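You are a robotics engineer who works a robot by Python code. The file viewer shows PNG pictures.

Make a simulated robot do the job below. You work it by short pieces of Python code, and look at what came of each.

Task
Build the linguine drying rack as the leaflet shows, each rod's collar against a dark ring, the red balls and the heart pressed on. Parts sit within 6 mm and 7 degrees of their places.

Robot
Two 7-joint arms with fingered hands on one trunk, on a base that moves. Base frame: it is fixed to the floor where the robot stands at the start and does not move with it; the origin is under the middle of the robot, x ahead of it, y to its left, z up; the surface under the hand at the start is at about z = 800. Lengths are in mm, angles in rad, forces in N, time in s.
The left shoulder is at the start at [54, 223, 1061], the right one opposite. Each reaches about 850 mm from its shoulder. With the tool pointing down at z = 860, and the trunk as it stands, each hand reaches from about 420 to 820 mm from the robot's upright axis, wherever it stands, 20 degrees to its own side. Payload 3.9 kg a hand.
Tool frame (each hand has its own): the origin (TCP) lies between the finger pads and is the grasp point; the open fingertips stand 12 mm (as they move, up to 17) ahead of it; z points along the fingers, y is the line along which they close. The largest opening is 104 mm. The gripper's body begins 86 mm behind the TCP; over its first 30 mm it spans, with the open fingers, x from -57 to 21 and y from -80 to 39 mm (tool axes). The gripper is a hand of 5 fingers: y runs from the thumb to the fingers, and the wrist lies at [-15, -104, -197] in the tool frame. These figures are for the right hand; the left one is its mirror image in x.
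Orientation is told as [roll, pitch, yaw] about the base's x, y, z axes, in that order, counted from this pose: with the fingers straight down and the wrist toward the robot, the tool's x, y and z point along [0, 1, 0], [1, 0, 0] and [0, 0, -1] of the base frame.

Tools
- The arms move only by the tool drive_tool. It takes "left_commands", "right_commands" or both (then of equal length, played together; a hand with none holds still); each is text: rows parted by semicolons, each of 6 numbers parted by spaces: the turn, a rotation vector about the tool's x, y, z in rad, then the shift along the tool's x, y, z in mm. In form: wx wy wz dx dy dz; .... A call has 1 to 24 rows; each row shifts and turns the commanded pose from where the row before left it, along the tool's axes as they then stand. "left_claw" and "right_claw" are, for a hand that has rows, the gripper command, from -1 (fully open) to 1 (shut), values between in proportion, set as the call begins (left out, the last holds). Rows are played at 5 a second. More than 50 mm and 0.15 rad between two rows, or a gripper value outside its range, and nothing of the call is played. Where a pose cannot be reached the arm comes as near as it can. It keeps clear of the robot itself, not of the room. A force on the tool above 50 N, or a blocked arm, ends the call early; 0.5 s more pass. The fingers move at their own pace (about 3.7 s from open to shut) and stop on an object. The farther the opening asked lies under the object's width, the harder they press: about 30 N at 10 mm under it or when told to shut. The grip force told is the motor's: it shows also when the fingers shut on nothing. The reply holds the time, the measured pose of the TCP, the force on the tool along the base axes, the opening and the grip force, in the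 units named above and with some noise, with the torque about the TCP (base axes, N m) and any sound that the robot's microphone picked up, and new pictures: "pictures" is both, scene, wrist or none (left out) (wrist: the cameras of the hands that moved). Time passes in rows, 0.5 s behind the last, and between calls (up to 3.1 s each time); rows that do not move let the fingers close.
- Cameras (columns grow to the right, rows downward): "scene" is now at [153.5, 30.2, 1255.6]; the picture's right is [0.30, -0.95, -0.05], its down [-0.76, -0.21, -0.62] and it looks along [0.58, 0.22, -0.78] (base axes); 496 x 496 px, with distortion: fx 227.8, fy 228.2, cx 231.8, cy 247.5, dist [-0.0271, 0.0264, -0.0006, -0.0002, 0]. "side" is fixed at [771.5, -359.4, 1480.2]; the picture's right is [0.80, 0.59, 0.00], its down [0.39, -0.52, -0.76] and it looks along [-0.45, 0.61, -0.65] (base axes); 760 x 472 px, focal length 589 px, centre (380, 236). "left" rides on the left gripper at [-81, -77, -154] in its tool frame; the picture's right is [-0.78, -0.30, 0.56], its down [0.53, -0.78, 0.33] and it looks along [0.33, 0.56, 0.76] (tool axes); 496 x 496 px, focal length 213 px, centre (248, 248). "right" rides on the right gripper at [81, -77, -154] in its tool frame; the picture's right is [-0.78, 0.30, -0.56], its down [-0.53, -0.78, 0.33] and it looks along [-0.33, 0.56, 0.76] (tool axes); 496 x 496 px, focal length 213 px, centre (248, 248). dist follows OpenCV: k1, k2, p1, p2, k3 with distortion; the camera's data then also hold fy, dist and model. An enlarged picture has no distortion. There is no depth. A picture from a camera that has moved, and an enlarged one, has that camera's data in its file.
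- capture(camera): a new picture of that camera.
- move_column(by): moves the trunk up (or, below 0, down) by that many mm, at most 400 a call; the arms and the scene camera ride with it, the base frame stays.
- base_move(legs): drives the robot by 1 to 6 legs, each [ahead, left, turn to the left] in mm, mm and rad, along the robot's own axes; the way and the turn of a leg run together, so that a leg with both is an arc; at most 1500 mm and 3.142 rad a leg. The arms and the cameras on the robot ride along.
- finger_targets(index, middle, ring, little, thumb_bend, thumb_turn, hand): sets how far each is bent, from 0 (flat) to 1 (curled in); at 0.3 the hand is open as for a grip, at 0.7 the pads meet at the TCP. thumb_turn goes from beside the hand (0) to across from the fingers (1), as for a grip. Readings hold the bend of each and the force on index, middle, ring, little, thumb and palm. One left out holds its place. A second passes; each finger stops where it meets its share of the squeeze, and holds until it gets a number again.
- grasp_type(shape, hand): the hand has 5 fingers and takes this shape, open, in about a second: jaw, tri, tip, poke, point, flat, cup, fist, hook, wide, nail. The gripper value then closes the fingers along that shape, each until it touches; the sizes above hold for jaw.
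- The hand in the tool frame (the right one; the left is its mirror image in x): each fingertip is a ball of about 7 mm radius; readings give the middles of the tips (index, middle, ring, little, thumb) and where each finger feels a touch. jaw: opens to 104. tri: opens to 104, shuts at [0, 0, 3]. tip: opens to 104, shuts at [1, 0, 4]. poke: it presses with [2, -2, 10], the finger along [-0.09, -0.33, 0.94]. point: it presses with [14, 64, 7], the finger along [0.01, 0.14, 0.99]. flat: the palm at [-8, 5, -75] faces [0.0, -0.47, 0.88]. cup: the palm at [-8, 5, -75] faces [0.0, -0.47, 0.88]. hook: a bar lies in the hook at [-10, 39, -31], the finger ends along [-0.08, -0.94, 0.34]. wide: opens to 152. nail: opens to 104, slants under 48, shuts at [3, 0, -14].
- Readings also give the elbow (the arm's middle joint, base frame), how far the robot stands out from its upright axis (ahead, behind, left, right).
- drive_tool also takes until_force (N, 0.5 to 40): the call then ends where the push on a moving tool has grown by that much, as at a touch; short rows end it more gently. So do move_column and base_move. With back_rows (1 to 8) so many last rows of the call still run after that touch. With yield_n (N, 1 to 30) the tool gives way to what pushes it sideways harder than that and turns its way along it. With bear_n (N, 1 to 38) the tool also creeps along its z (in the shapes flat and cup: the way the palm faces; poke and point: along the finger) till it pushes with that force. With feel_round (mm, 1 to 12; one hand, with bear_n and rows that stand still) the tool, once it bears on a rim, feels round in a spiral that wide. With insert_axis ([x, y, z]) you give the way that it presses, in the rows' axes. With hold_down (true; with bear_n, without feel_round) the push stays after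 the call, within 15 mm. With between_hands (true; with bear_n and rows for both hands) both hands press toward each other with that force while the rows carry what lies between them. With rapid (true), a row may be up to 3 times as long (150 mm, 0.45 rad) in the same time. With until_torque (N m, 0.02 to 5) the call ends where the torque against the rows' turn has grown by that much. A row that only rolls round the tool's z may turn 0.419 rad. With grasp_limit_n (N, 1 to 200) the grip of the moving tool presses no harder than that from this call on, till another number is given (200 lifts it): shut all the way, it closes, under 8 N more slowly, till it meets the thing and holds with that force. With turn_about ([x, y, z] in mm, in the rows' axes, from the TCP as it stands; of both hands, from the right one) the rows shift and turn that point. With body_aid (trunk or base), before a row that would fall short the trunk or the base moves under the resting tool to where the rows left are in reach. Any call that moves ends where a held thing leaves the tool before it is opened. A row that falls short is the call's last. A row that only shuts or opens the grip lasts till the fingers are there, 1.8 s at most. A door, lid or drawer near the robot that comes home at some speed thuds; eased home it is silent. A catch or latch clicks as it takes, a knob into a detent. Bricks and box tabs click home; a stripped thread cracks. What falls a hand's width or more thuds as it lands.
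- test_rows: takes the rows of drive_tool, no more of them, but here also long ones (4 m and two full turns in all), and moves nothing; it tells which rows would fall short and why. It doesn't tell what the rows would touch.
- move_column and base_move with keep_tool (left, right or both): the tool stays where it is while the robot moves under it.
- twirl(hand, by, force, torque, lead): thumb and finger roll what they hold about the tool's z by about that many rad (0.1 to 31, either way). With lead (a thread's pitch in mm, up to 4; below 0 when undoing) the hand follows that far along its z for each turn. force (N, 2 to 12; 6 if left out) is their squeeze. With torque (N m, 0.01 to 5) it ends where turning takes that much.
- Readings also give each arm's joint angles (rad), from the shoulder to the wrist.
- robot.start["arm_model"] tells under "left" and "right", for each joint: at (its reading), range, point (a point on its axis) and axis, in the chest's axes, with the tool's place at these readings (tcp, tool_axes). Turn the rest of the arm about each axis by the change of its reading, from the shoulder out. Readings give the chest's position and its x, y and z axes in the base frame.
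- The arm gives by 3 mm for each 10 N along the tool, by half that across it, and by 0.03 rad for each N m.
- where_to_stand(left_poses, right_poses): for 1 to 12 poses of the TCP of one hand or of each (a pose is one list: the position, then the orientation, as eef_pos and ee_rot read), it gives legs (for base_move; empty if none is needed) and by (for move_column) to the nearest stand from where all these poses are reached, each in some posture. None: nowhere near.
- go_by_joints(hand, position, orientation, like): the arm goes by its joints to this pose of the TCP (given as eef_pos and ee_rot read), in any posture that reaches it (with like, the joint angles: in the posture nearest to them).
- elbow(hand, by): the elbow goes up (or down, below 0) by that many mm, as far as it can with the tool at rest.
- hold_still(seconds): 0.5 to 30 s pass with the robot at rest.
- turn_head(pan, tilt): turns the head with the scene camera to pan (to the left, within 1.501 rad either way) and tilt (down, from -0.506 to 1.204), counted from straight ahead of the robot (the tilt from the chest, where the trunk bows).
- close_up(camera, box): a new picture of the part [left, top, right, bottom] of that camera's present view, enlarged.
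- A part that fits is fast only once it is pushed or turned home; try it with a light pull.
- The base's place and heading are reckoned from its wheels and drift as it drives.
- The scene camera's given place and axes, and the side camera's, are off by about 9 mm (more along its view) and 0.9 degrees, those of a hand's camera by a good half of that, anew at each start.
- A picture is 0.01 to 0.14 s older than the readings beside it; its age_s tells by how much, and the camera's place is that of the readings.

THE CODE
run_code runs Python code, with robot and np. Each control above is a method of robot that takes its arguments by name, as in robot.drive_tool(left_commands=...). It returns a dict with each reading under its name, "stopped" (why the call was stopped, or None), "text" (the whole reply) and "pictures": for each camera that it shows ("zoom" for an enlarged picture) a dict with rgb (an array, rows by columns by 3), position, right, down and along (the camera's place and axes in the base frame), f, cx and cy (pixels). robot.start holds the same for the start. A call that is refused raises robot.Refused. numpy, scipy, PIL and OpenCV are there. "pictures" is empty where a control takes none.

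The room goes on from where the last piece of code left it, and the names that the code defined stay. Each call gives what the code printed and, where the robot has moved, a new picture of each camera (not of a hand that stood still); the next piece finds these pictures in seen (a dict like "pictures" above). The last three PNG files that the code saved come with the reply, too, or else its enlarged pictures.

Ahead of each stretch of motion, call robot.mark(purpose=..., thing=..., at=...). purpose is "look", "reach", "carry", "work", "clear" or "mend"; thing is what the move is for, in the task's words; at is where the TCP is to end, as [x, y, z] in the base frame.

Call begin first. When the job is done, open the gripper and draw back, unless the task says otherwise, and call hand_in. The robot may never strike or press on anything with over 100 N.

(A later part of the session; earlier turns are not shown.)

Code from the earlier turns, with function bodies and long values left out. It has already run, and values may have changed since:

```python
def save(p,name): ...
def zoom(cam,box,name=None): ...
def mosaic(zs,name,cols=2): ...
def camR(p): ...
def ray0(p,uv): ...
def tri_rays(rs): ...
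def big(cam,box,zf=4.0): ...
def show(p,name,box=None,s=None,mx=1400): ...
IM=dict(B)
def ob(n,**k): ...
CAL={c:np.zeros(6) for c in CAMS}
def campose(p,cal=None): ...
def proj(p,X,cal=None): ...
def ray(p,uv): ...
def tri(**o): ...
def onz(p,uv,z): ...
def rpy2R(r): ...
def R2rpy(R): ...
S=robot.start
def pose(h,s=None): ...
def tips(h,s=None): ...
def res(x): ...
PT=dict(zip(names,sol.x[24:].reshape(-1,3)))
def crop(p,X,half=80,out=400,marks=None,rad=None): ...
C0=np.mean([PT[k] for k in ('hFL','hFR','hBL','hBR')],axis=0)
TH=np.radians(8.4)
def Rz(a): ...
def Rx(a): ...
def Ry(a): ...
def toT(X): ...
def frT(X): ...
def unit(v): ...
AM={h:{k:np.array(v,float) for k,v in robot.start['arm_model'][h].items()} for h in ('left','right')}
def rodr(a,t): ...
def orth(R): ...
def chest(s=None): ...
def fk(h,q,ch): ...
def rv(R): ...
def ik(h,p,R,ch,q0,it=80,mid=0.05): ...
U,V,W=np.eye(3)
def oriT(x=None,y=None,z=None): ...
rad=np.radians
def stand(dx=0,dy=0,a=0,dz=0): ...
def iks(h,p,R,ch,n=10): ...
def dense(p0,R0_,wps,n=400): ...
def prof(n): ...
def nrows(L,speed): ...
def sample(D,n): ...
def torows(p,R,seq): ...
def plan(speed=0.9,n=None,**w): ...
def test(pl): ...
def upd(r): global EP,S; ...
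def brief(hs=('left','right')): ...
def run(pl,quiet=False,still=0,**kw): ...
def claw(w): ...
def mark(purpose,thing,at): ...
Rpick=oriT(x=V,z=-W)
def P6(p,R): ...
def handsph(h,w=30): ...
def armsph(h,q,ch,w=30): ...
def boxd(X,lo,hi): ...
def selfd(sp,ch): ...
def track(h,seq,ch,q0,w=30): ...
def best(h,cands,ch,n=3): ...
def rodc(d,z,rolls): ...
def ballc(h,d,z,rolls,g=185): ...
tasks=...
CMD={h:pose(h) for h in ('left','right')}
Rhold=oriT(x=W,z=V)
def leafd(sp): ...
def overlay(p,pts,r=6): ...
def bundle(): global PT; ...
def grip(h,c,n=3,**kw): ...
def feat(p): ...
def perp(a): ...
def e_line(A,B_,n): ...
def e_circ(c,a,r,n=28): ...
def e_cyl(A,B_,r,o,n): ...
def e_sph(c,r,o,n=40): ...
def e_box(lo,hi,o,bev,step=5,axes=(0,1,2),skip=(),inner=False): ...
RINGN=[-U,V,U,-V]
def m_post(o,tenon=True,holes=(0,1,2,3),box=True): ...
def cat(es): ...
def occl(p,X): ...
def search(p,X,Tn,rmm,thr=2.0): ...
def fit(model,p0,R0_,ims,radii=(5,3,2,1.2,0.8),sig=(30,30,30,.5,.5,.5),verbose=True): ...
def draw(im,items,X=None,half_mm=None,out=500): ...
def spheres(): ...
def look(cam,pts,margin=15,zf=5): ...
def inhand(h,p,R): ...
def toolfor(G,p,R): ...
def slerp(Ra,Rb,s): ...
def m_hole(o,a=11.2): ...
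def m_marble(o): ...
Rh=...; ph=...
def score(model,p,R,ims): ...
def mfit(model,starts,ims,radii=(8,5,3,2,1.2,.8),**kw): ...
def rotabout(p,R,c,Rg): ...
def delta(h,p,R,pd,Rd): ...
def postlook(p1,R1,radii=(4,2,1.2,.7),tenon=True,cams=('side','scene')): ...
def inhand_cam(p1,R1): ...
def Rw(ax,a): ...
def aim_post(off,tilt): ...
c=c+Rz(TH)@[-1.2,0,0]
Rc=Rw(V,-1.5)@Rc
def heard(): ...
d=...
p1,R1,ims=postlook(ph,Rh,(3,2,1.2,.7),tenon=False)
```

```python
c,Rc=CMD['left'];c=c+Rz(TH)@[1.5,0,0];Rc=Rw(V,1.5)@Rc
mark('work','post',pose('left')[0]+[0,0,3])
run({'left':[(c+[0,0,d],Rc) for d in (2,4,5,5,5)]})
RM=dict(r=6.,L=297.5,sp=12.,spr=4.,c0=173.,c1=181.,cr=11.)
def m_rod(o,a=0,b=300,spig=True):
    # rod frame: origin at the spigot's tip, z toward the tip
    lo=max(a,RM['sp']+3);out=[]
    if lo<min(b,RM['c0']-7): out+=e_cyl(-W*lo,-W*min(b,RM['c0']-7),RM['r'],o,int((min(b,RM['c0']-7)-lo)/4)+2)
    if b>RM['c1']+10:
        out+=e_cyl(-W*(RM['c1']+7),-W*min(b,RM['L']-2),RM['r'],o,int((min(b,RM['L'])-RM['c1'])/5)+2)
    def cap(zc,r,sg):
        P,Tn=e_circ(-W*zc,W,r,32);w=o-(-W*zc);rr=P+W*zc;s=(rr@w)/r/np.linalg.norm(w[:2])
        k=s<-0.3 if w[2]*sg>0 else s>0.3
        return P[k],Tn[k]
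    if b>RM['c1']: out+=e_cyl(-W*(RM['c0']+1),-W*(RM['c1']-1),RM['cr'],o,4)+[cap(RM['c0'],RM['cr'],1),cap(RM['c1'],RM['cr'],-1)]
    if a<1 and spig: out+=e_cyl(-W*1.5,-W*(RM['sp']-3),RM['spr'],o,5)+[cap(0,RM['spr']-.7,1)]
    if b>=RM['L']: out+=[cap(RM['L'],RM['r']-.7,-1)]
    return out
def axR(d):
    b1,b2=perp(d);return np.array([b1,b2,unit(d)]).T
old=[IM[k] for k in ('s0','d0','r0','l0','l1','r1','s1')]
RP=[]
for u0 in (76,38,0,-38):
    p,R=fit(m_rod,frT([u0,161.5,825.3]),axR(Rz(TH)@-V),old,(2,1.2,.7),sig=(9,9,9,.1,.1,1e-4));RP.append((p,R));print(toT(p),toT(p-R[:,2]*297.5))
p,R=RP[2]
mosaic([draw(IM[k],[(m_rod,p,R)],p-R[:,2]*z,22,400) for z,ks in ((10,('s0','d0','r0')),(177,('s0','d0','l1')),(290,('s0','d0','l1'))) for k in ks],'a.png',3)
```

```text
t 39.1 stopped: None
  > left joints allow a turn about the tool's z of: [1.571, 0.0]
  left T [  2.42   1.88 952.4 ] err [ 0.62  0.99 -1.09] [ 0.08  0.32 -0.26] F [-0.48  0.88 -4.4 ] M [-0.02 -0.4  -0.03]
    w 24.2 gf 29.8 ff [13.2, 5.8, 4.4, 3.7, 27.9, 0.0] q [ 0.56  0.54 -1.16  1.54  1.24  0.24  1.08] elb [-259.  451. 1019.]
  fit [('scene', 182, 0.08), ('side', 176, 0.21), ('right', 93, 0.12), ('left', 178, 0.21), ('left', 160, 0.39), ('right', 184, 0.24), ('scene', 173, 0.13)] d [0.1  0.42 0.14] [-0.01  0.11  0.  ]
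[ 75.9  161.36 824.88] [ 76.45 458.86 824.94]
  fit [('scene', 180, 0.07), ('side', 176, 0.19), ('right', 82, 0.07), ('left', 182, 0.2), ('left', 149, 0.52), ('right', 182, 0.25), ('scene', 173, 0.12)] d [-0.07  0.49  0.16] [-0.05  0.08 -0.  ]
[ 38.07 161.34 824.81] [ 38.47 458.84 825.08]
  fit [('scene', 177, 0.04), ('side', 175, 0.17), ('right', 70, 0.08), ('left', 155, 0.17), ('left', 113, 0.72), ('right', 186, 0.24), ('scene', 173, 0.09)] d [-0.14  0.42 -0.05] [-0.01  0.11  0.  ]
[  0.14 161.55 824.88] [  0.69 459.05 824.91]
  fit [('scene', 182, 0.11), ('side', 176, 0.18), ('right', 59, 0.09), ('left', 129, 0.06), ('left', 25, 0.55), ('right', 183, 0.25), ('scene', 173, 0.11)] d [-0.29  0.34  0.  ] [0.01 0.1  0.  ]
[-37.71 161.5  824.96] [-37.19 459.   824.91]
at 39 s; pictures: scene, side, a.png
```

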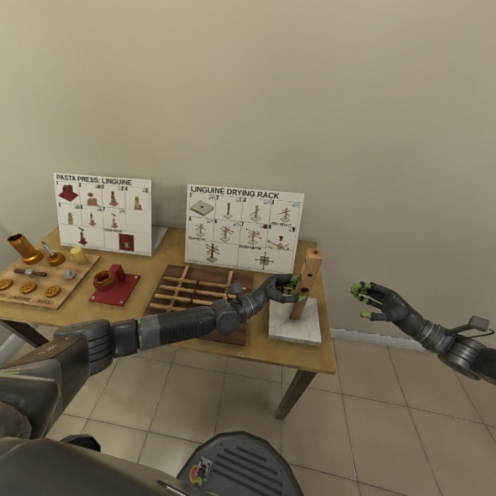

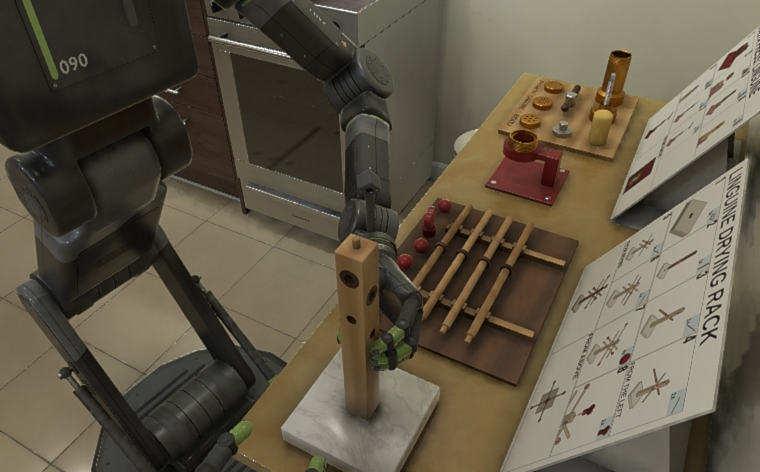

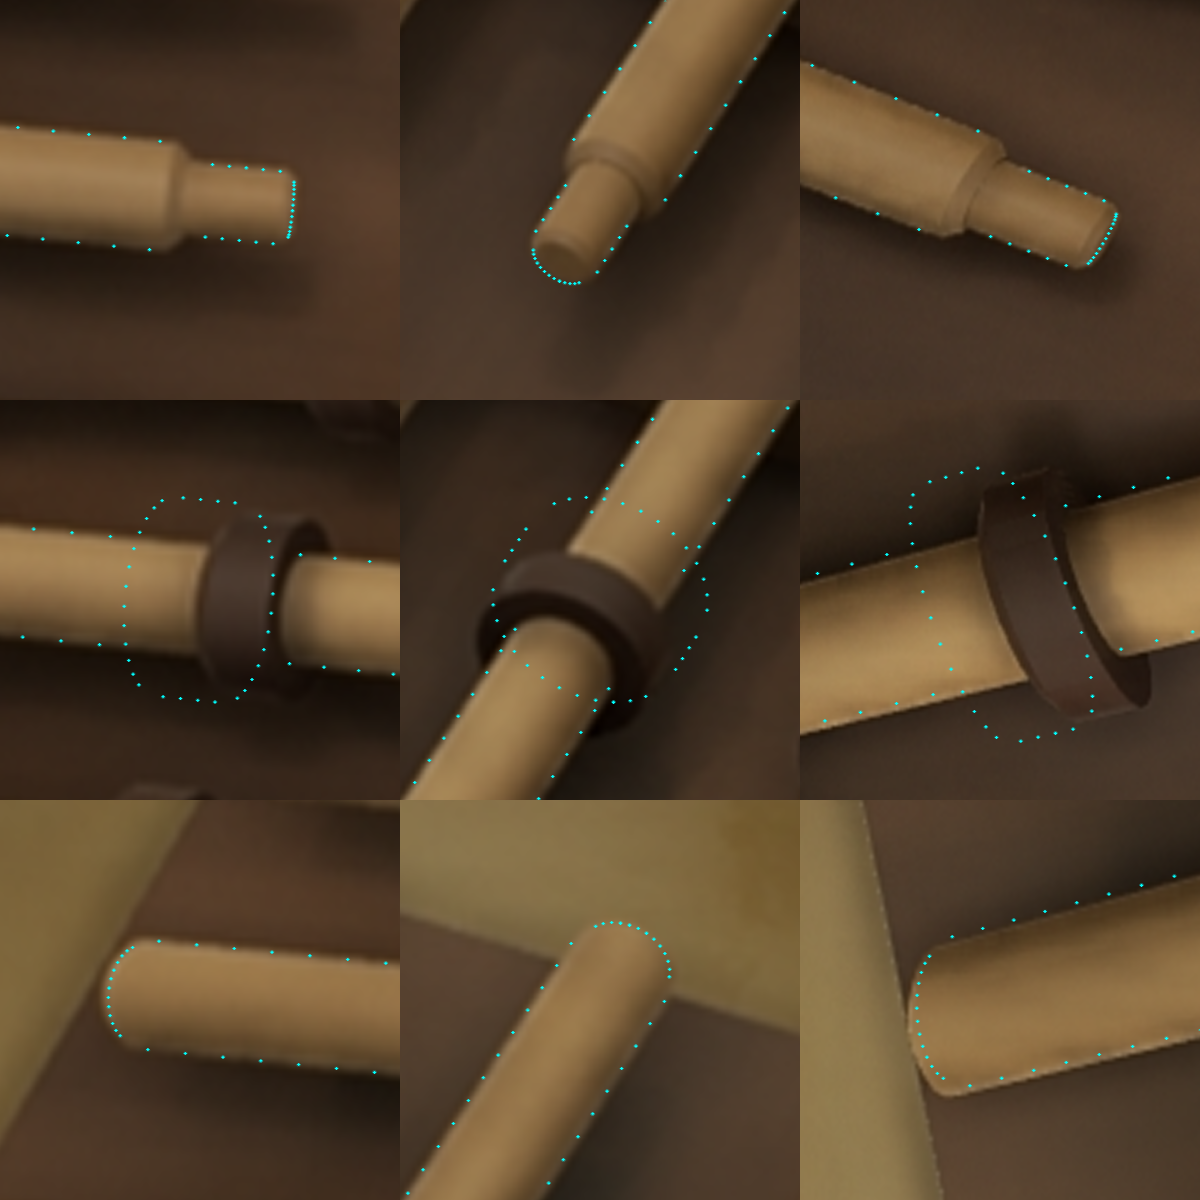

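```python
RM.update(L=298.,c0=167.,c1=173.,cr=10.)
PP,PR_=p1.copy(),R1.copy()
CH0=chest()
tasks['pickR']=('right',[(a,[(frT([-77,278,820]),Rz(rad(a))@Rpick)]) for a in (0,40,70)])
for st in [(0,0,0,0),(100,0,0,0),(120,40,0,0),(100,0,-.15,0),(100,50,-.3,0),(60,50,-.3,0)]:
    ch=stand(*st);print(st,{k:(lambda b:(round(float(b[0]),2),b[1]))(best(h,c,ch)) for k,(h,c) in tasks.items()})
def racksph(p,R,rods=(),balls=()):
    s=[np.r_[p+R@[0,0,z],21] for z in np.arange(10,271,20)]
    for k in rods: s+=[np.r_[p+R@((150+30*k)*W+RINGN[k]*a),7] for a in np.arange(-147,148,14)]
    for k in balls: s+=[np.r_[p+R@((150+30*k)*W-RINGN[k]*150),13]]
    return np.array(s)
def sd(a,b): return (np.linalg.norm(a[:,None,:3]-b[None,:,:3],axis=2)-a[:,None,3]-b[None,:,3]).min()
def check(pl,rack=None,held=None,q0=None,w=None,every=1):
    ch=chest();q={h:np.array(S[h+'_joint angles']) for h in AM};q.update(q0 or {});n=len(next(iter(pl.values())))
    for i in range(n):
        o=[];sp={}
        for h in AM:
            if h in pl: q[h],e,m,P=ik(h,*pl[h][i],ch,q[h],12,mid=0.03)
            sp[h]=armsph(h,q[h],ch,(w or {}).get(h,S[h+'_grip_width']))
            if h in pl:
                low=(sp[h][:,2]-sp[h][:,3]).min()
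                o.append('%s %s e%.0f m%.2f self%.0f leaf%.0f low%.0f'%(h[0],toT(pl[h][i][0]).round().tolist(),e,m,selfd(sp[h],ch),leafd(sp[h]),low)+(' rack%.0f'%sd(sp[h],rack) if rack is not None else ''))
                if held and h in held:
                    hs=np.c_[pl[h][i][0]+held[h][:,:3]@pl[h][i][1].T,held[h][:,3]];oth=[a for a in AM if a!=h][0]
                    o.append('held: rack%.0f leaf%.0f low%.0f other%.0f'%(sd(hs,rack),leafd(hs),(hs[:,2]-hs[:,3]).min(),sd(hs,armsph(oth,q[oth],ch,S[oth+'_grip_width']))))
        if i%every==0 or i==n-1: print(i,' | '.join(o),'arms%.0f'%sd(sp['left'],sp['right']))
    print({h:q[h].round(2) for h in pl});return q
pT=toT(PP)
pgr=frT([76.2,362,827.5])
pl=plan(left=[(frT([2,60,955]),CMD['left'][1]),(frT([45,260,945]),slerp(CMD['left'][1],Rpick,0.6)),(frT([76.2,362,870]),Rpick)],
        right=[(frT([pT[0]-1,pT[1]-2,930]),Rhold)],speed=0.85)
check(pl,racksph(PP,PR_),w={'left':50},every=2);test(pl)
def Rrod(d,roll=0): return oriT(x=-unit(d),z=-W)@Rx(rad(roll))
def az(a): return np.array([np.cos(rad(a)),np.sin(rad(a)),0])
rodsp=np.array([[x,0,2,7] for x in np.linspace(-200,98,20)])
wp=[(frT([76,362,870]),Rpick),(frT([-40,230,945]),Rrod(az(-45),10)),(frT([-190,90,975]),Rrod(az(-12),18)),(frT([-228,2,978]),Rrod(az(0),20))]
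pl2=plan(left=[(frT([45,260,945]),slerp(CMD['left'][1],Rpick,0.6))]+wp+[(frT([-50,2,978]),None)])
check(pl2,racksph(PP,PR_),held={'left':rodsp},every=2);r=test(pl2)
```

```text
(0, 0, 0, 0) {'front': (0.4, 40), 'left': (0.55, 25), 'behind': (-1.0, None), 'right': (-1.0, None), 'hold': (0.64, 0), 'ballL': (0.61, 0), 'ballR': (0.78, 60), 'pickL': (0.74, -40), 'pickR': (0.21, 40), 'post': (0.47, 0)}
(100, 0, 0, 0) {'front': (0.02, 40), 'left': (0.37, 25), 'behind': (0.35, -30), 'right': (-1.0, None), 'hold': (0.73, 0), 'ballL': (0.73, 60), 'ballR': (0.84, 60), 'pickL': (0.53, -40), 'pickR': (0.3, 70), 'post': (0.66, 0)}
(120, 40, 0, 0) {'front': (-1.0, None), 'left': (0.31, 25), 'behind': (0.49, -30), 'right': (-1.0, None), 'hold': (0.65, 0), 'ballL': (0.63, 60), 'ballR': (0.8, 60), 'pickL': (0.4, -40), 'pickR': (0.43, 70), 'post': (0.65, 0)}
(100, 0, -0.15, 0) {'front': (0.04, 40), 'left': (0.24, 25), 'behind': (0.6, -30), 'right': (-1.0, None), 'hold': (0.94, 0), 'ballL': (0.44, 60), 'ballR': (0.98, 60), 'pickL': (0.49, -40), 'pickR': (0.19, 70), 'post': (0.63, 0)}
(100, 50, -0.3, 0) {'front': (0.28, 20), 'left': (-1.0, None), 'behind': (0.53, 10), 'right': (-1.0, None), 'hold': (0.63, 0), 'ballL': (0.52, 60), 'ballR': (0.77, 60), 'pickL': (0.36, -40), 'pickR': (0.23, 70), 'post': (0.5, 0)}
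(60, 50, -0.3, 0) {'front': (0.36, 20), 'left': (-1.0, None), 'behind': (0.53, -30), 'right': (-1.0, None), 'hold': (0.8, 0), 'ballL': (0.62, 60), 'ballR': (0.59, 60), 'pickL': (0.4, -40), 'pickR': (0.19, 70), 'post': (0.63, 0)}
0 l [2.0, 19.0, 954.0] e0 m0.96 self158 leaf160 low881 rack3 | r [-0.0, -146.0, 949.0] e0 m0.44 self257 leaf220 low876 rack120 arms138
2 l [4.0, 94.0, 955.0] e0 m0.89 self192 leaf159 low889 rack63 | r [-0.0, -127.0, 947.0] e0 m0.49 self255 leaf208 low874 rack102 arms195
4 l [14.0, 154.0, 953.0] e0 m0.80 self223 leaf155 low907 rack120 | r [-1.0, -107.0, 944.0] e0 m0.53 self253 leaf197 low871 rack84 arms234
6 l [24.0, 192.0, 951.0] e0 m0.74 self240 leaf151 low911 rack157 | r [-1.0, -87.0, 942.0] e0 m0.55 self250 leaf186 low869 rack66 arms252
8 l [35.0, 227.0, 948.0] e0 m0.70 self250 leaf147 low916 rack193 | r [-1.0, -68.0, 939.0] e0 m0.57 self246 leaf176 low866 rack49 arms267
10 l [47.0, 268.0, 944.0] e0 m0.70 self259 leaf142 low919 rack235 | r [-1.0, -48.0, 936.0] e0 m0.59 self242 leaf168 low863 rack33 arms290
12 l [59.0, 310.0, 922.0] e0 m0.74 self264 leaf124 low903 rack238 | r [-2.0, -28.0, 934.0] e0 m0.61 self236 leaf160 low861 rack20 arms314
14 l [71.0, 346.0, 888.0] e0 m0.82 self265 leaf99 low874 rack231 | r [-2.0, -9.0, 931.0] e0 m0.63 self230 leaf154 low858 rack13 arms279
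16 l [76.0, 362.0, 870.0] e0 m0.86 self262 leaf86 low857 rack227 | r [-2.0, 0.0, 930.0] e0 m0.64 self227 leaf151 low857 rack13 arms259
{'left': array([ 0.92,  1.03, -1.3 ,  1.65,  0.65, -0.89,  1.04]), 'right': array([ 1.07,  0.61, -1.93,  1.27, -2.19, -0.75, -1.32])}
every row is in reach
left fingertips at the last pose, as now bent (base frame): [[536.0, 337.0, 866.0], [534.0, 353.0, 866.0], [531.0, 370.0, 870.0], [528.0, 385.0, 883.0], [495.0, 338.0, 868.0]]
right fingertips at the last pose, as now bent (base frame): [[530.0, -21.0, 937.0], [530.0, -21.0, 920.0], [532.0, -25.0, 904.0], [535.0, -38.0, 889.0], [446.0, -34.0, 931.0]]
0 l [4.0, 19.0, 953.0] e0 m0.93 self154 leaf164 low892 rack-10 | held: rack-19 leaf172 low849 other152 arms145
2 l [15.0, 94.0, 953.0] e0 m0.79 self165 leaf161 low907 rack59 | held: rack17 leaf164 low852 other211 arms217
4 l [26.0, 166.0, 951.0] e0 m0.71 self202 leaf157 low912 rack131 | held: rack38 leaf158 low859 other243 arms288
6 l [38.0, 230.0, 947.0] e0 m0.69 self231 leaf152 low918 rack197 | held: rack62 leaf154 low871 other246 arms353
8 l [51.0, 284.0, 937.0] e0 m0.71 self247 leaf143 low915 rack244 | held: rack89 leaf148 low881 other249 arms407
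10 l [64.0, 326.0, 906.0] e0 m0.77 self249 leaf123 low890 rack237 | held: rack116 leaf132 low873 other264 arms418
12 l [76.0, 362.0, 870.0] e0 m0.86 self245 leaf96 low857 rack227 | held: rack150 leaf117 low861 other303 arms397
14 l [46.0, 326.0, 894.0] e0 m0.63 self221 leaf132 low880 rack175 | held: rack133 leaf112 low884 other273 arms353
16 l [10.0, 285.0, 919.0] e0 m0.29 self197 leaf175 low904 rack129 | held: rack122 leaf117 low910 other249 arms319
18 l [-32.0, 239.0, 942.0] e10 m0.02 self179 leaf222 low926 rack89 | held: rack109 leaf129 low933 other230 arms295
20 l [-90.0, 187.0, 958.0] e13 m0.02 self175 leaf284 low940 rack68 | held: rack77 leaf160 low949 other210 arms275
22 l [-154.0, 133.0, 970.0] e12 m0.02 self151 leaf351 low951 rack74 | held: rack42 leaf204 low961 other194 arms260
24 l [-202.0, 66.0, 976.0] e160 m0.02 self118 leaf387 low954 rack105 | held: rack6 leaf240 low967 other172 arms222
26 l [-213.0, 2.0, 978.0] e221 m0.02 self116 leaf390 low958 rack134 | held: rack-16 leaf248 low969 other134 arms168
28 l [-129.0, 2.0, 978.0] e109 m0.02 self180 leaf342 low956 rack48 | held: rack-22 leaf175 low969 other133 arms133
30 l [-63.0, 2.0, 978.0] e17 m0.02 self188 leaf281 low958 rack13 | held: rack-25 leaf118 low969 other133 arms114
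31 l [-50.0, 2.0, 978.0] e4 m0.02 self192 leaf269 low959 rack-1 | held: rack-22 leaf107 low969 other133 arms115
{'left': array([ 1.31,  0.04, -1.41,  1.36,  1.24, -1.95,  2.98])}
left hand would fall short: row 18, 19, 20, 21, 22, 23 (row 18: joint 6, 7 at its end (1 is at the shoulder); short by 43.0 mm and 0.105 rad; another posture of the arm reaches the last pose; with body_aid the robot looks for a place from which the rows are in reach)
left fingertips at the last pose, as now bent (base frame): [[444.0, -15.0, 967.0], [427.0, -18.0, 967.0], [410.0, -19.0, 971.0], [395.0, -18.0, 983.0], [443.0, -54.0, 982.0]]
at 39 s; pictures: scene, side
```

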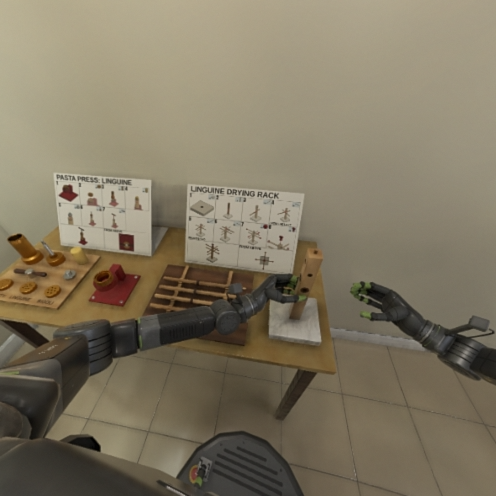

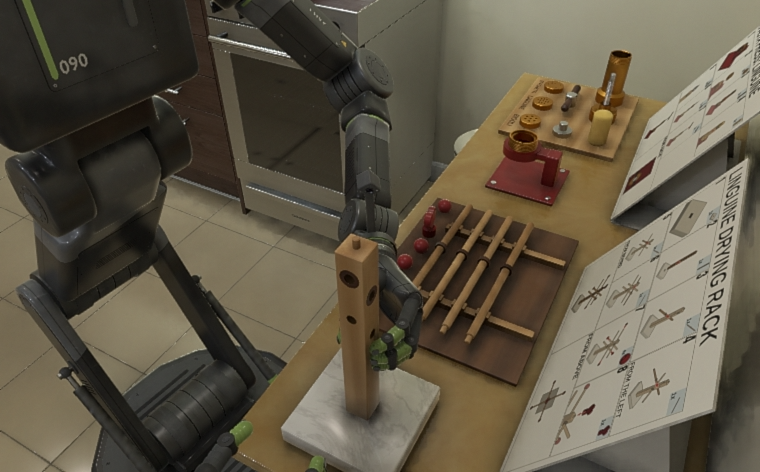

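```python
def family(h,p,R,ch,seeds):
    out=[]
    for q0 in seeds:
        q,e,m,P=ik(h,p,R,ch,q0,100)
        if e<1: out.append((m,q,P))
    return sorted(out,key=lambda o:-o[0])
ch=chest()
seeds=[[a,b,c_,2.0,j5,j6,j7] for a,b,c_ in ((1.0,.3,-1.2),(1.8,.2,-1.8),(2.5,.3,-2.2)) for j5,j6,j7 in ((2.3,-1.2,2.6),(2.3,1.0,2.4),(1.0,-1.5,2.7))]
for ro in (-40,-20,0,20,40,60,80,100,120):
    o=[]
    for g in (228,140,50):
        f=[a for a in family('left',frT([-g,2,978]),Rrod(U,ro),ch,seeds) if a[1][4]+a[1][6]>2]
        o.append((round(f[0][0],2),f[0][1].round(1).tolist(),round(f[0][2][3][2])) if f else None)
    print(ro,o)
for a in (-20,-30,-45,-60,-120,-135,-150):
  for ro in (0,25):
    o=[]
    for g in (228,140,50):
        f=[x for x in family('left',frT(978*W-g*az(a)),Rrod(az(a),ro),ch,seeds+[[1,.5,-1,1.5,1,-1,0]]) if x[1][4]+x[1][6]>-.5 and x[1][5]<0]
        o.append((round(f[0][0],2),f[0][1].round(1).tolist()) if f else None)
    print('az',a,ro,o)
```

```text
-40 [None, None, None]
-20 [None, None, None]
0 [None, None, (np.float64(0.07), [1.6, -0.3, -2.0, 1.0, 1.7, -1.9, 2.9], 1272)]
20 [None, None, None]
40 [None, (np.float64(0.02), [2.3, -0.2, -2.5, 1.9, 2.4, -0.5, 3.0], 1449), None]
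60 [None, (np.float64(0.14), [0.5, 0.2, -0.7, 2.1, 0.8, -1.9, 2.8], 989), (np.float64(0.26), [0.8, 0.3, -0.8, 1.8, 1.0, -1.7, 2.7], 1044)]
80 [(np.float64(0.17), [-0.0, 0.1, -0.5, 2.3, 0.6, -1.7, 2.6], 934), (np.float64(0.41), [0.3, 0.2, -0.5, 2.1, 0.8, -1.6, 2.6], 953), (np.float64(0.5), [0.5, 0.3, -0.6, 1.8, 1.0, -1.4, 2.5], 994)]
100 [(np.float64(0.27), [1.4, 0.6, -2.3, 2.2, 2.5, 0.4, 1.8], 1203), (np.float64(0.5), [0.1, 0.3, -0.5, 2.0, 1.1, -1.2, 2.3], 950), (np.float64(0.77), [0.8, 0.7, -1.2, 1.7, 1.7, -0.6, 2.2], 1076)]
120 [(np.float64(0.47), [0.0, 0.6, -0.9, 2.0, 1.7, -0.5, 1.8], 984), (np.float64(0.69), [0.1, 0.4, -0.6, 1.8, 1.7, -0.8, 1.8], 961), (np.float64(0.71), [0.3, 0.3, -0.5, 1.5, 1.8, -1.0, 1.7], 965)]
az -20 0 [None, None, (np.float64(0.22), [1.7, -0.2, -2.0, 1.3, 1.6, -1.8, 2.8])]
az -20 25 [None, None, (np.float64(0.29), [1.6, 0.2, -1.8, 1.5, 1.5, -1.6, 2.7])]
az -30 0 [None, (np.float64(0.05), [1.8, -0.0, -2.1, 1.8, 1.6, -1.7, 3.0]), (np.float64(0.25), [1.7, -0.1, -2.0, 1.4, 1.4, -1.8, 2.7])]
az -30 25 [None, (np.float64(0.22), [1.6, 0.3, -1.8, 1.9, 1.4, -1.6, 2.8]), (np.float64(0.45), [1.6, 0.2, -1.8, 1.5, 1.5, -1.6, 2.5])]
az -45 0 [(np.float64(0.06), [1.7, 0.3, -2.0, 2.3, 1.3, -1.8, 2.9]), (np.float64(0.27), [1.7, 0.1, -2.0, 1.9, 1.3, -1.7, 2.7]), (np.float64(0.28), [1.6, 0.0, -1.9, 1.5, 1.3, -1.7, 2.5])]
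az -45 25 [(np.float64(0.26), [1.5, 0.7, -1.8, 2.3, 1.3, -1.6, 2.6]), (np.float64(0.46), [1.6, 0.5, -1.8, 1.9, 1.4, -1.5, 2.4]), (np.float64(0.48), [1.6, 0.2, -1.7, 1.5, 1.4, -1.5, 2.2])]
az -60 0 [(np.float64(0.2), [1.6, 0.6, -1.9, 2.3, 0.9, -1.8, 2.4]), (np.float64(0.28), [1.6, 0.3, -1.9, 2.0, 1.0, -1.7, 2.4]), (np.float64(0.32), [1.6, 0.1, -1.9, 1.7, 1.1, -1.7, 2.3])]
az -60 25 [(np.float64(0.36), [1.5, 0.8, -1.7, 2.2, 1.2, -1.5, 2.1]), (np.float64(0.5), [1.5, 0.5, -1.7, 1.9, 1.3, -1.5, 2.0]), (np.float64(0.51), [1.5, 0.3, -1.7, 1.5, 1.3, -1.5, 2.0])]
az -120 0 [(np.float64(0.97), [1.3, 0.7, -1.4, 1.5, 1.1, -1.0, 0.5]), (np.float64(0.85), [1.3, 0.6, -1.4, 1.7, 0.9, -1.0, 0.8]), (np.float64(0.8), [1.3, 0.5, -1.5, 1.7, 0.8, -1.2, 1.0])]
az -120 25 [(np.float64(0.67), [1.4, 0.5, -1.4, 1.1, 1.4, -1.3, 0.2]), (np.float64(0.66), [1.4, 0.4, -1.5, 1.2, 1.3, -1.3, 0.5]), (np.float64(0.64), [1.4, 0.2, -1.5, 1.3, 1.3, -1.4, 0.7])]
az -135 0 [(np.float64(0.94), [1.2, 0.5, -1.2, 1.2, 1.3, -1.0, -0.1]), (np.float64(0.94), [1.2, 0.5, -1.3, 1.4, 1.1, -1.0, 0.3]), (np.float64(0.87), [1.3, 0.5, -1.5, 1.6, 1.0, -1.0, 0.6])]
az -135 25 [(np.float64(0.45), [1.4, 0.1, -1.3, 0.5, 1.3, -1.3, -0.3]), (np.float64(0.64), [1.4, 0.2, -1.4, 0.9, 1.4, -1.3, 0.1]), (np.float64(0.59), [1.4, 0.2, -1.5, 1.2, 1.3, -1.3, 0.3])]
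az -150 0 [(np.float64(0.58), [1.3, 0.2, -1.0, 0.6, 1.4, -1.1, -0.7]), (np.float64(0.79), [1.2, 0.4, -1.2, 1.2, 1.4, -1.0, -0.2]), (np.float64(0.82), [1.2, 0.4, -1.4, 1.5, 1.2, -1.0, 0.1])]
az -150 25 [None, (np.float64(0.43), [1.4, 0.0, -1.3, 0.6, 1.4, -1.4, -0.4]), (np.float64(0.53), [1.4, 0.1, -1.5, 1.0, 1.4, -1.3, 0.0])]
at 39 s; pictures: none, as the robot has not moved
```

```python
Rf=Rrod(U,112)
wp=[(frT([76,362,870]),Rpick),(frT([-30,250,950]),slerp(Rpick,Rf,0.45)),(frT([-185,90,978]),slerp(Rpick,Rf,0.88)),(frT([-228,2,978]),Rf)]
pl2=plan(left=[(frT([45,260,945]),slerp(CMD['left'][1],Rpick,0.6))]+wp+[(frT([-50,2,978]),None)])
check(pl2,racksph(PP,PR_),held={'left':rodsp},every=3);r=test(pl2)
if 'every row' in r['text']:
    c,Rc=CMD['left']
    mark('clear','post',frT([2,60,955]))
    run({'left':[(c-[0,0,1],Rc)]*4},left_claw=claw(56))
    print(S['left_fingertips'])
```

```text
0 l [4.0, 20.0, 953.0] e0 m0.93 self154 leaf164 low892 rack-10 | held: rack-19 leaf172 low849 other152 arms145
3 l [21.0, 134.0, 952.0] e0 m0.74 self185 leaf158 low910 rack98 | held: rack31 leaf161 low855 other233 arms256
6 l [39.0, 235.0, 947.0] e0 m0.69 self232 leaf151 low918 rack202 | held: rack64 leaf154 low873 other246 arms357
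9 l [59.0, 310.0, 920.0] e0 m0.75 self249 leaf132 low901 rack239 | held: rack105 leaf140 low878 other254 arms424
12 l [73.0, 358.0, 873.0] e0 m0.86 self245 leaf100 low860 rack226 | held: rack147 leaf120 low862 other298 arms397
15 l [36.0, 320.0, 907.0] e0 m0.77 self251 leaf138 low885 rack227 | held: rack123 leaf157 low874 other264 arms413
18 l [-3.0, 278.0, 936.0] e0 m0.68 self252 leaf179 low906 rack241 | held: rack113 leaf181 low890 other254 arms403
21 l [-53.0, 228.0, 957.0] e0 m0.70 self243 leaf228 low918 rack195 | held: rack102 leaf199 low908 other249 arms352
24 l [-113.0, 173.0, 971.0] e0 m0.54 self213 leaf285 low917 rack164 | held: rack79 leaf220 low929 other238 arms301
27 l [-176.0, 103.0, 978.0] e0 m0.40 self146 leaf321 low917 rack161 | held: rack40 leaf242 low952 other208 arms253
30 l [-217.0, 2.0, 978.0] e0 m0.40 self56 leaf341 low917 rack175 | held: rack-12 leaf253 low972 other133 arms199
33 l [-90.0, 2.0, 978.0] e0 m0.76 self123 leaf231 low917 rack50 | held: rack-25 leaf143 low972 other132 arms126
35 l [-50.0, 2.0, 978.0] e0 m0.83 self132 leaf196 low917 rack11 | held: rack-22 leaf108 low972 other132 arms120
{'left': array([ 0.4 ,  0.43, -0.67,  1.61,  1.71, -0.87,  1.93])}
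every row is in reach
left fingertips at the last pose, as now bent (base frame): [[449.0, -46.0, 959.0], [432.0, -49.0, 959.0], [415.0, -47.0, 958.0], [398.0, -38.0, 954.0], [440.0, -31.0, 997.0]]
t 40.4 stopped: None
  > left joints allow a turn about the tool's z of: [1.571, 0.0]
  left T [  0.95   1.49 952.2 ] err [-0.85  0.6  -0.29] [ 0.14  0.38 -0.32] F [-0.7 -0.6  0.1] M [-0.02 -0.03 -0.01]
    w 55.4 gf 0.1 ff [0.0, 0.1, 0.0, 0.0, 0.1, 0.0] q [ 0.56  0.54 -1.16  1.54  1.24  0.24  1.08] elb [-256.  449. 1016.]
[[-6.0, 35.4, 3.9], [11.3, 36.6, 4.5], [28.1, 35.7, 0.1], [43.4, 37.9, -12.0], [-0.4, -35.9, 3.3]]
at 40 s; pictures: scene, left, side
```

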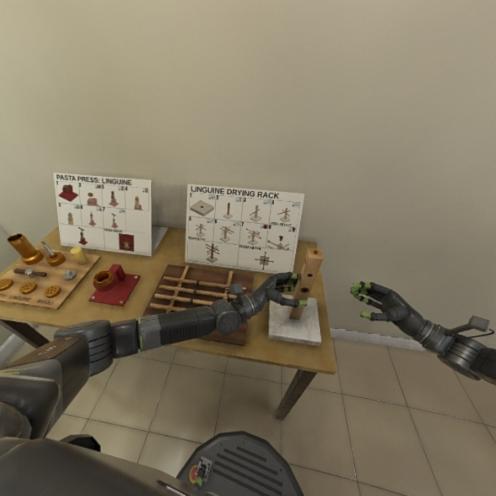

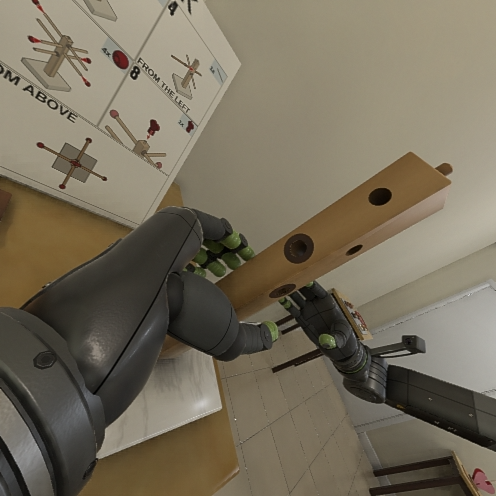

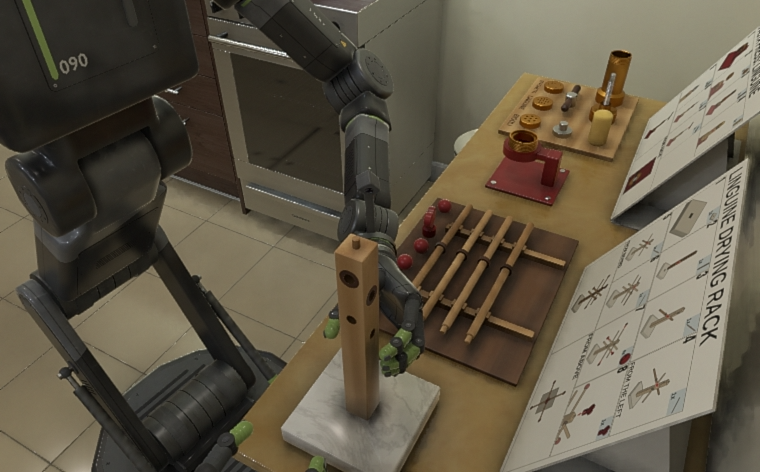

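```python
print([toT(onz(IM['l1'],uv,826)).round() for uv in ((462,1368),(497,1362),(425,1235),(452,1230))])
pl=plan(left=[(frT([2,60,955]),CMD['left'][1]),(frT([45,260,945]),slerp(CMD['left'][1],Rpick,0.6)),(frT([76.2,355,880]),Rpick)],
        right=[(frT([pT[0]-1,pT[1]-3,928]),Rhold)],speed=0.85)
mark('reach','rod',frT([76.2,355,827.5]))
run(pl,left_claw=claw(48),right_claw=claw(54))
def rodlook(p,R,cams,a=0,b=300,radii=(4,2,1.2,.7),starts=None,save='a.png',sig=(30,30,30,.3,.3,1e-4),extra=(),spig=True,mg=18):
    ends=np.array([p-R[:,2]*a,p-R[:,2]*min(b,298)]+list(extra))
    ims=[look(c,ends,mg,{'side':3.5,'scene':5}.get(c,2.5)) for c in cams]
    m=lambda o:m_rod(o,a,b,spig)
    p,R=mfit(m,starts,ims,sig=sig) if starts else fit(m,p,R,ims,radii,sig=sig)
    if save: mosaic([draw(im,[(m,p,R)],p-R[:,2]*(a+b)/2,(b-a)/2+25,600) for im in ims],save,2)
    return p,R,ims
p,R,ims=rodlook(*RP[0],['left'],b=200,sig=(9,9,9,.003,.003,1e-4));print(toT(p),toT(p-R[:,2]*194))
```

```text
[array([ -7., 402., 826.]), array([ -7., 388., 826.]), array([ 31., 401., 826.]), array([ 30., 389., 826.])]
t 45.0 stopped: None
  > left joints allow a turn about the tool's z of: [0.524, -2.618]
  > right joints allow a turn about the tool's z of: [1.745, -0.873]
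  left T [ 76.29 356.29 880.1 ] err [0.09 1.29 0.1 ] [ 0.06  0.52 -0.15] F [-1.07  0.26 -0.1 ] M [0.04 0.01 0.04]
    w 48.2 gf 0.1 ff [0.1, 0.0, 0.0, 0.0, 0.0, 0.1] q [ 1.01  1.03 -1.38  1.68  0.68 -0.92  1.07] elb [-242.  565. 1166.]
  right T [ -3.82  -0.03 929.9 ] err [-1.87  0.69  1.9 ] [-0.27 -0.11  0.08] F [-1.15  1.08 -0.7 ] M [ 0.    0.01 -0.01]
    w 53.6 gf 0.1 ff [0.0, 0.1, 0.0, 0.0, 0.0, 0.0] q [ 1.11  0.61 -2.    1.28 -2.12 -0.78 -1.36] elb [-285. -324. 1128.]
  fit [('left', 140, 0.04)] d [ 0.6  -0.32 -0.63] [ 0.01 -0.09  0.  ]
[ 75.3  161.99 825.19] [ 75.37 355.99 825.2 ]
at 45 s; pictures: scene, right, left, side, a.png
```

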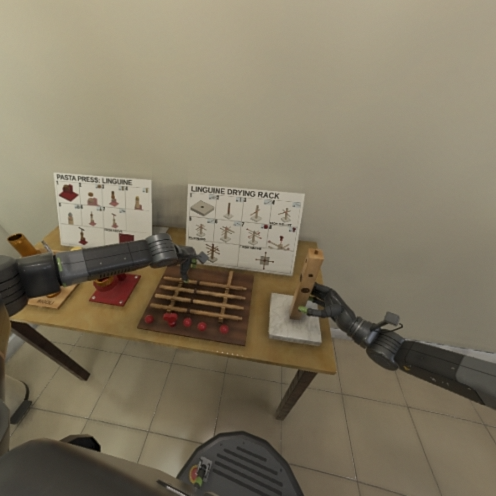

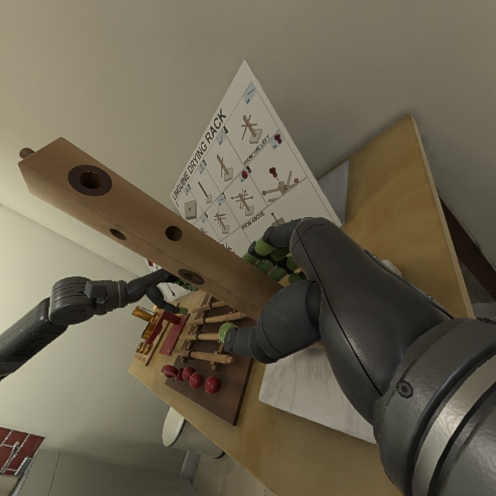

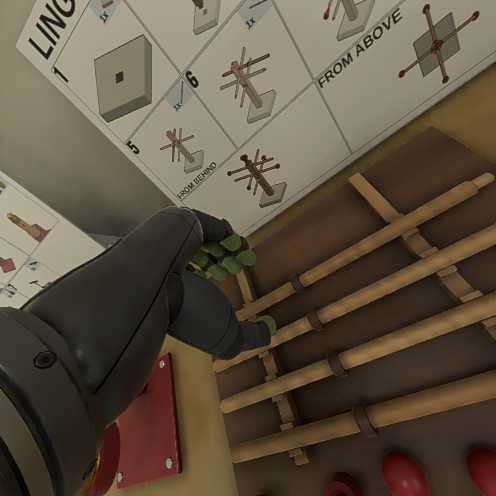

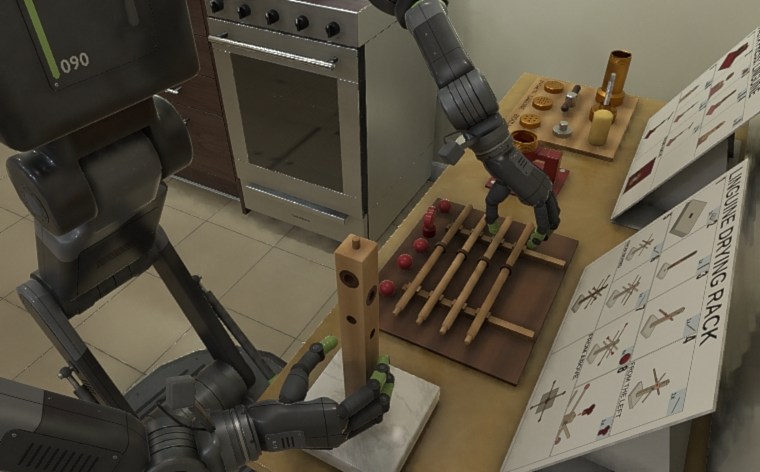

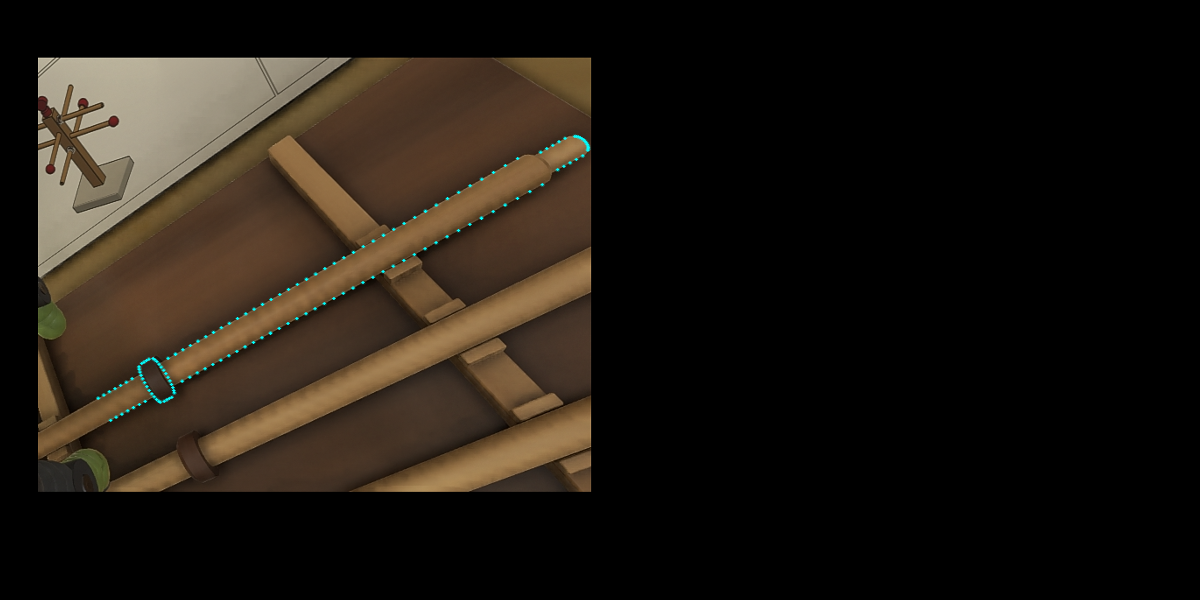

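```python
im=look('right',[PP+[0,0,120],PP+[0,0,275]],20,2.5)
pa,Ra_=fit(lambda o:m_post(o,False),PP,PR_,[im],(4,2,1,.6),sig=(9,9,9,.005,.005,.005))
t_,R_=pose('right');g=(pa+Ra_@[0,0,t_[2]-pa[2]]-t_)@R_;print('post in right tool',g)
cr=CMD['right'][0]+R_@[0,g[1]-1.0,g[2]-2.0]
pl=plan(left=[(frT([75.0,351.5,827.5]),Rpick)],n=7)
pl['right']=[(cr,Rhold)]*7
run(pl,left_claw=claw(21),right_claw=1.0,grasp_limit_n=15)
print(S['left_fingertips'],S['right_fingertips'])
mosaic([zoom('side',[460,220,580,295]),zoom('left',[170,200,370,400])],'a.png')
```

```text
fit [('right', 174, 0.07)] d [-1.05 -0.43 -1.17] [-0.09 -0.01  0.11]
post in right tool [0.01 1.76 1.96]
t 46.9 stopped: None
  > left joints allow a turn about the tool's z of: [0.524, -2.443]
  > right joints allow a turn about the tool's z of: [1.745, -0.873]
  left T [ 74.78 352.27 828.2 ] err [-0.22  0.77  0.7 ] [ 0.06  0.52 -0.15] F [0.26 0.37 0.  ] M [-0.03  0.01  0.01]
    w 20.6 gf 0.1 ff [0.1, 0.0, 0.1, 0.0, 0.0, 0.0] q [ 0.92  0.96 -1.39  1.57  0.58 -0.83  1.12] elb [-243.  557. 1141.]
  right T [ -0.8   -0.07 928.8 ] err [0.4  0.69 0.8 ] [-0.39 -0.23  0.08] F [0.65 0.31 0.  ] M [-0.02 -0.03 -0.06]
    w 29.4 gf 14.9 ff [5.9, 3.1, 1.7, 0.1, 9.5, 0.0] q [ 1.11  0.6  -2.    1.27 -2.12 -0.78 -1.35] elb [-285. -322. 1126.]
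[[-5.7, 18.5, 3.9], [11.0, 17.7, 3.9], [28.4, 17.6, -0.1], [41.8, 20.2, -12.3], [-0.3, -18.0, 3.7]] [[6.4, 25.9, 3.7], [-11.0, 26.3, 3.9], [-27.7, 26.0, -0.4], [-43.1, 26.9, -11.8], [1.1, -16.0, 3.1]]
at 47 s; pictures: scene, right, left, side, a.png
```

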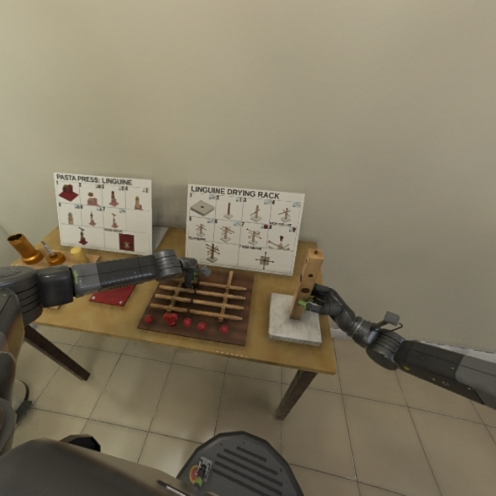

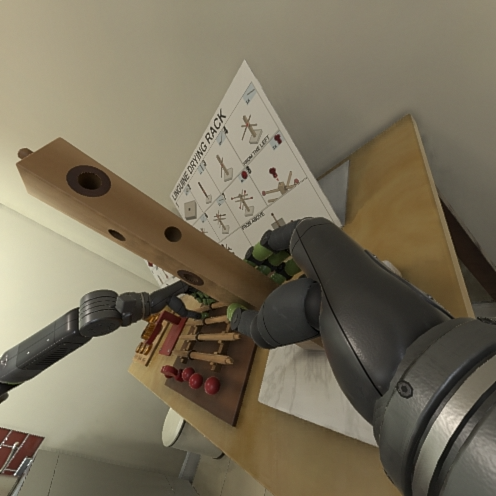

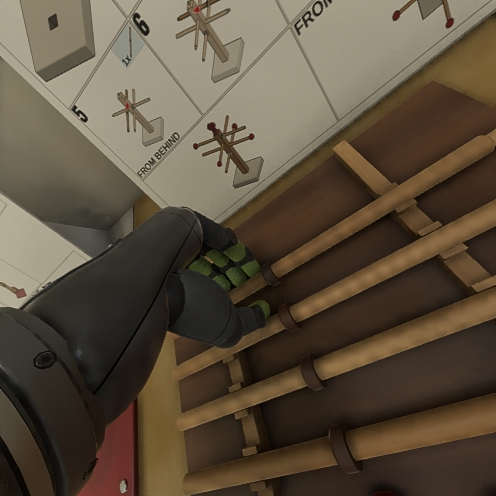

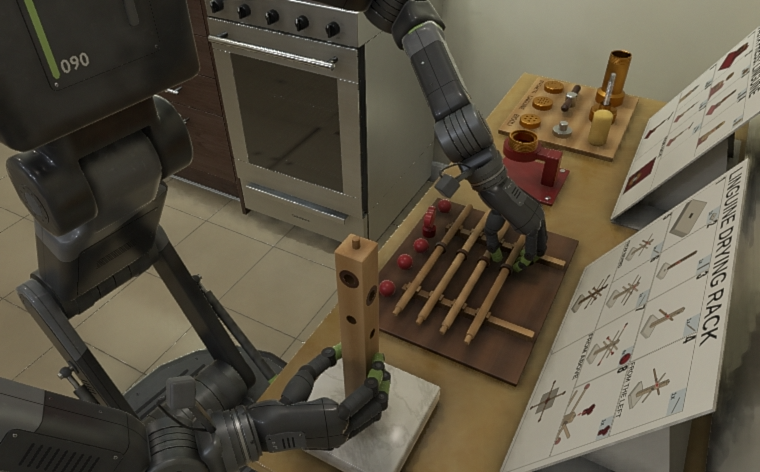

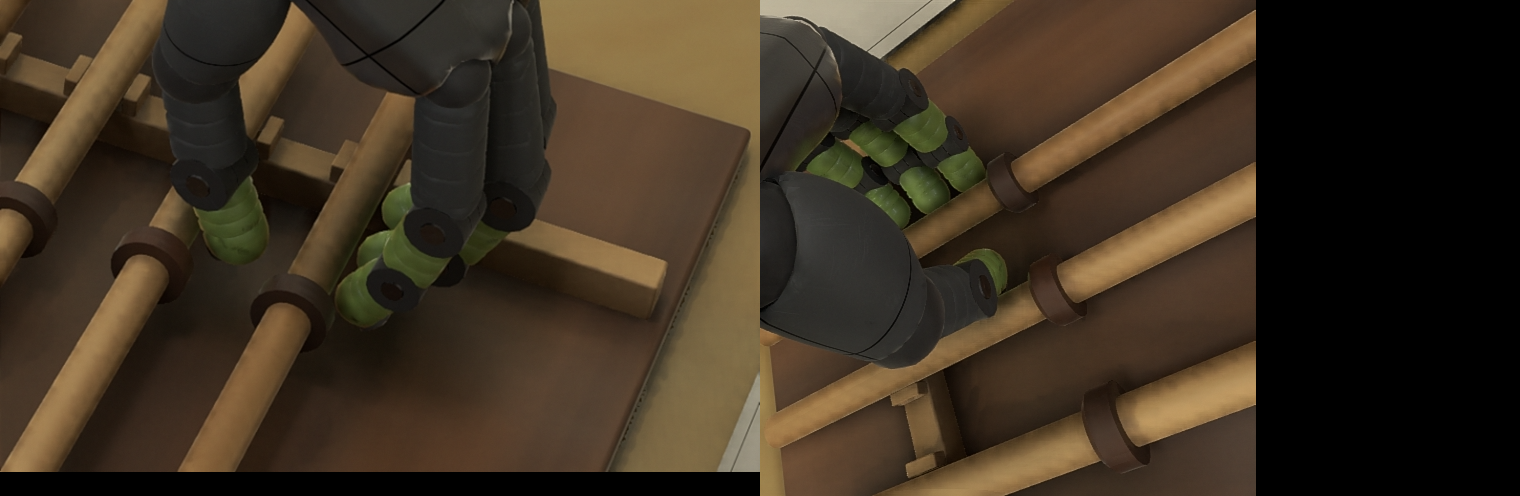

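```python
sh=Rz(TH)@U*4.0
for c,k in (('scene','s2'),('side','d0'),('left','l2'),('right','r1')): CAL[c][:3]+=camR(IM[k]).T@sh
C0=C0+sh;ph=ph+sh;PP=PP+sh;RP=[(p+sh,R) for p,R in RP];PT={k:v+sh for k,v in PT.items()}
print(CAL)
c=frT([75.5,351.5,827.3])
run({'left':[(c,Rpick)]*3},left_claw=1.0,grasp_limit_n=200)
print(S['left_fingertips'],S.get('left_touch'));brief(['right']);print(S['right_fingertips'],S.get('right_touch'))
mosaic([zoom('side',[460,220,580,295]),zoom('left',[170,200,370,400])],'a.png')
```

```text
{'scene': array([-7.81, -1.43,  6.13,  4.52, -5.66,  2.82]), 'side': array([-1.1 ,  3.35,  4.24,  3.2 , -5.34, -0.26]), 'left': array([-1.69, -3.2 ,  6.04, -9.09, -2.84,  3.71]), 'right': array([ 2.99, -4.84, -1.83,  2.11,  1.03, -5.14])}
t 48.1 stopped: None
  > left joints allow a turn about the tool's z of: [0.524, -2.269]
  left T [ 74.53 353.03 826.3 ] err [-0.97  1.53 -1.  ] [ 0.06  0.57 -0.15] F [-2.07 -0.3  -0.3 ] M [ 0.01  0.03 -0.06]
    w 10.3 gf 30.2 ff [9.2, 4.7, 2.1, 0.0, 18.5, 0.1] q [ 0.92  0.96 -1.39  1.56  0.59 -0.83  1.11] elb [-242.  551. 1138.]
[[-5.3, 12.1, 3.0], [11.7, 13.0, 3.8], [27.4, 14.3, 0.5], [41.8, 10.1, -12.4], [-0.3, -7.6, 1.4]] [[-5.8, 7.7, 2.6], [10.9, 7.8, 2.3], [26.1, 8.2, -0.3], None, [0.1, -3.1, 1.6]]
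t 48.1 stopped: None
  > left joints allow a turn about the tool's z of: [0.524, -2.269]
  right T [ -4.77   0.13 928.9 ] err [0.43 0.89 0.9 ] [-0.28 -0.23 -0.15] F [1.77 1.05 0.  ] M [ 0.01 -0.07 -0.01]
    w 29.4 gf 15.0 ff [7.7, 4.3, 1.9, 0.3, 12.3, 0.0] q [ 1.11  0.6  -2.    1.27 -2.12 -0.78 -1.36] elb [-289. -322. 1126.]
[[6.2, 24.9, 4.1], [-11.0, 26.3, 3.9], [-27.7, 26.0, -0.4], [-43.5, 25.9, -11.9], [1.1, -16.0, 3.1]] [[6.5, 20.4, 3.5], [-11.5, 21.6, 4.0], [-27.7, 21.2, 0.1], [-42.9, 20.8, -12.8], [0.6, -10.8, 2.9]]
at 48 s; pictures: scene, left, side, a.png
```

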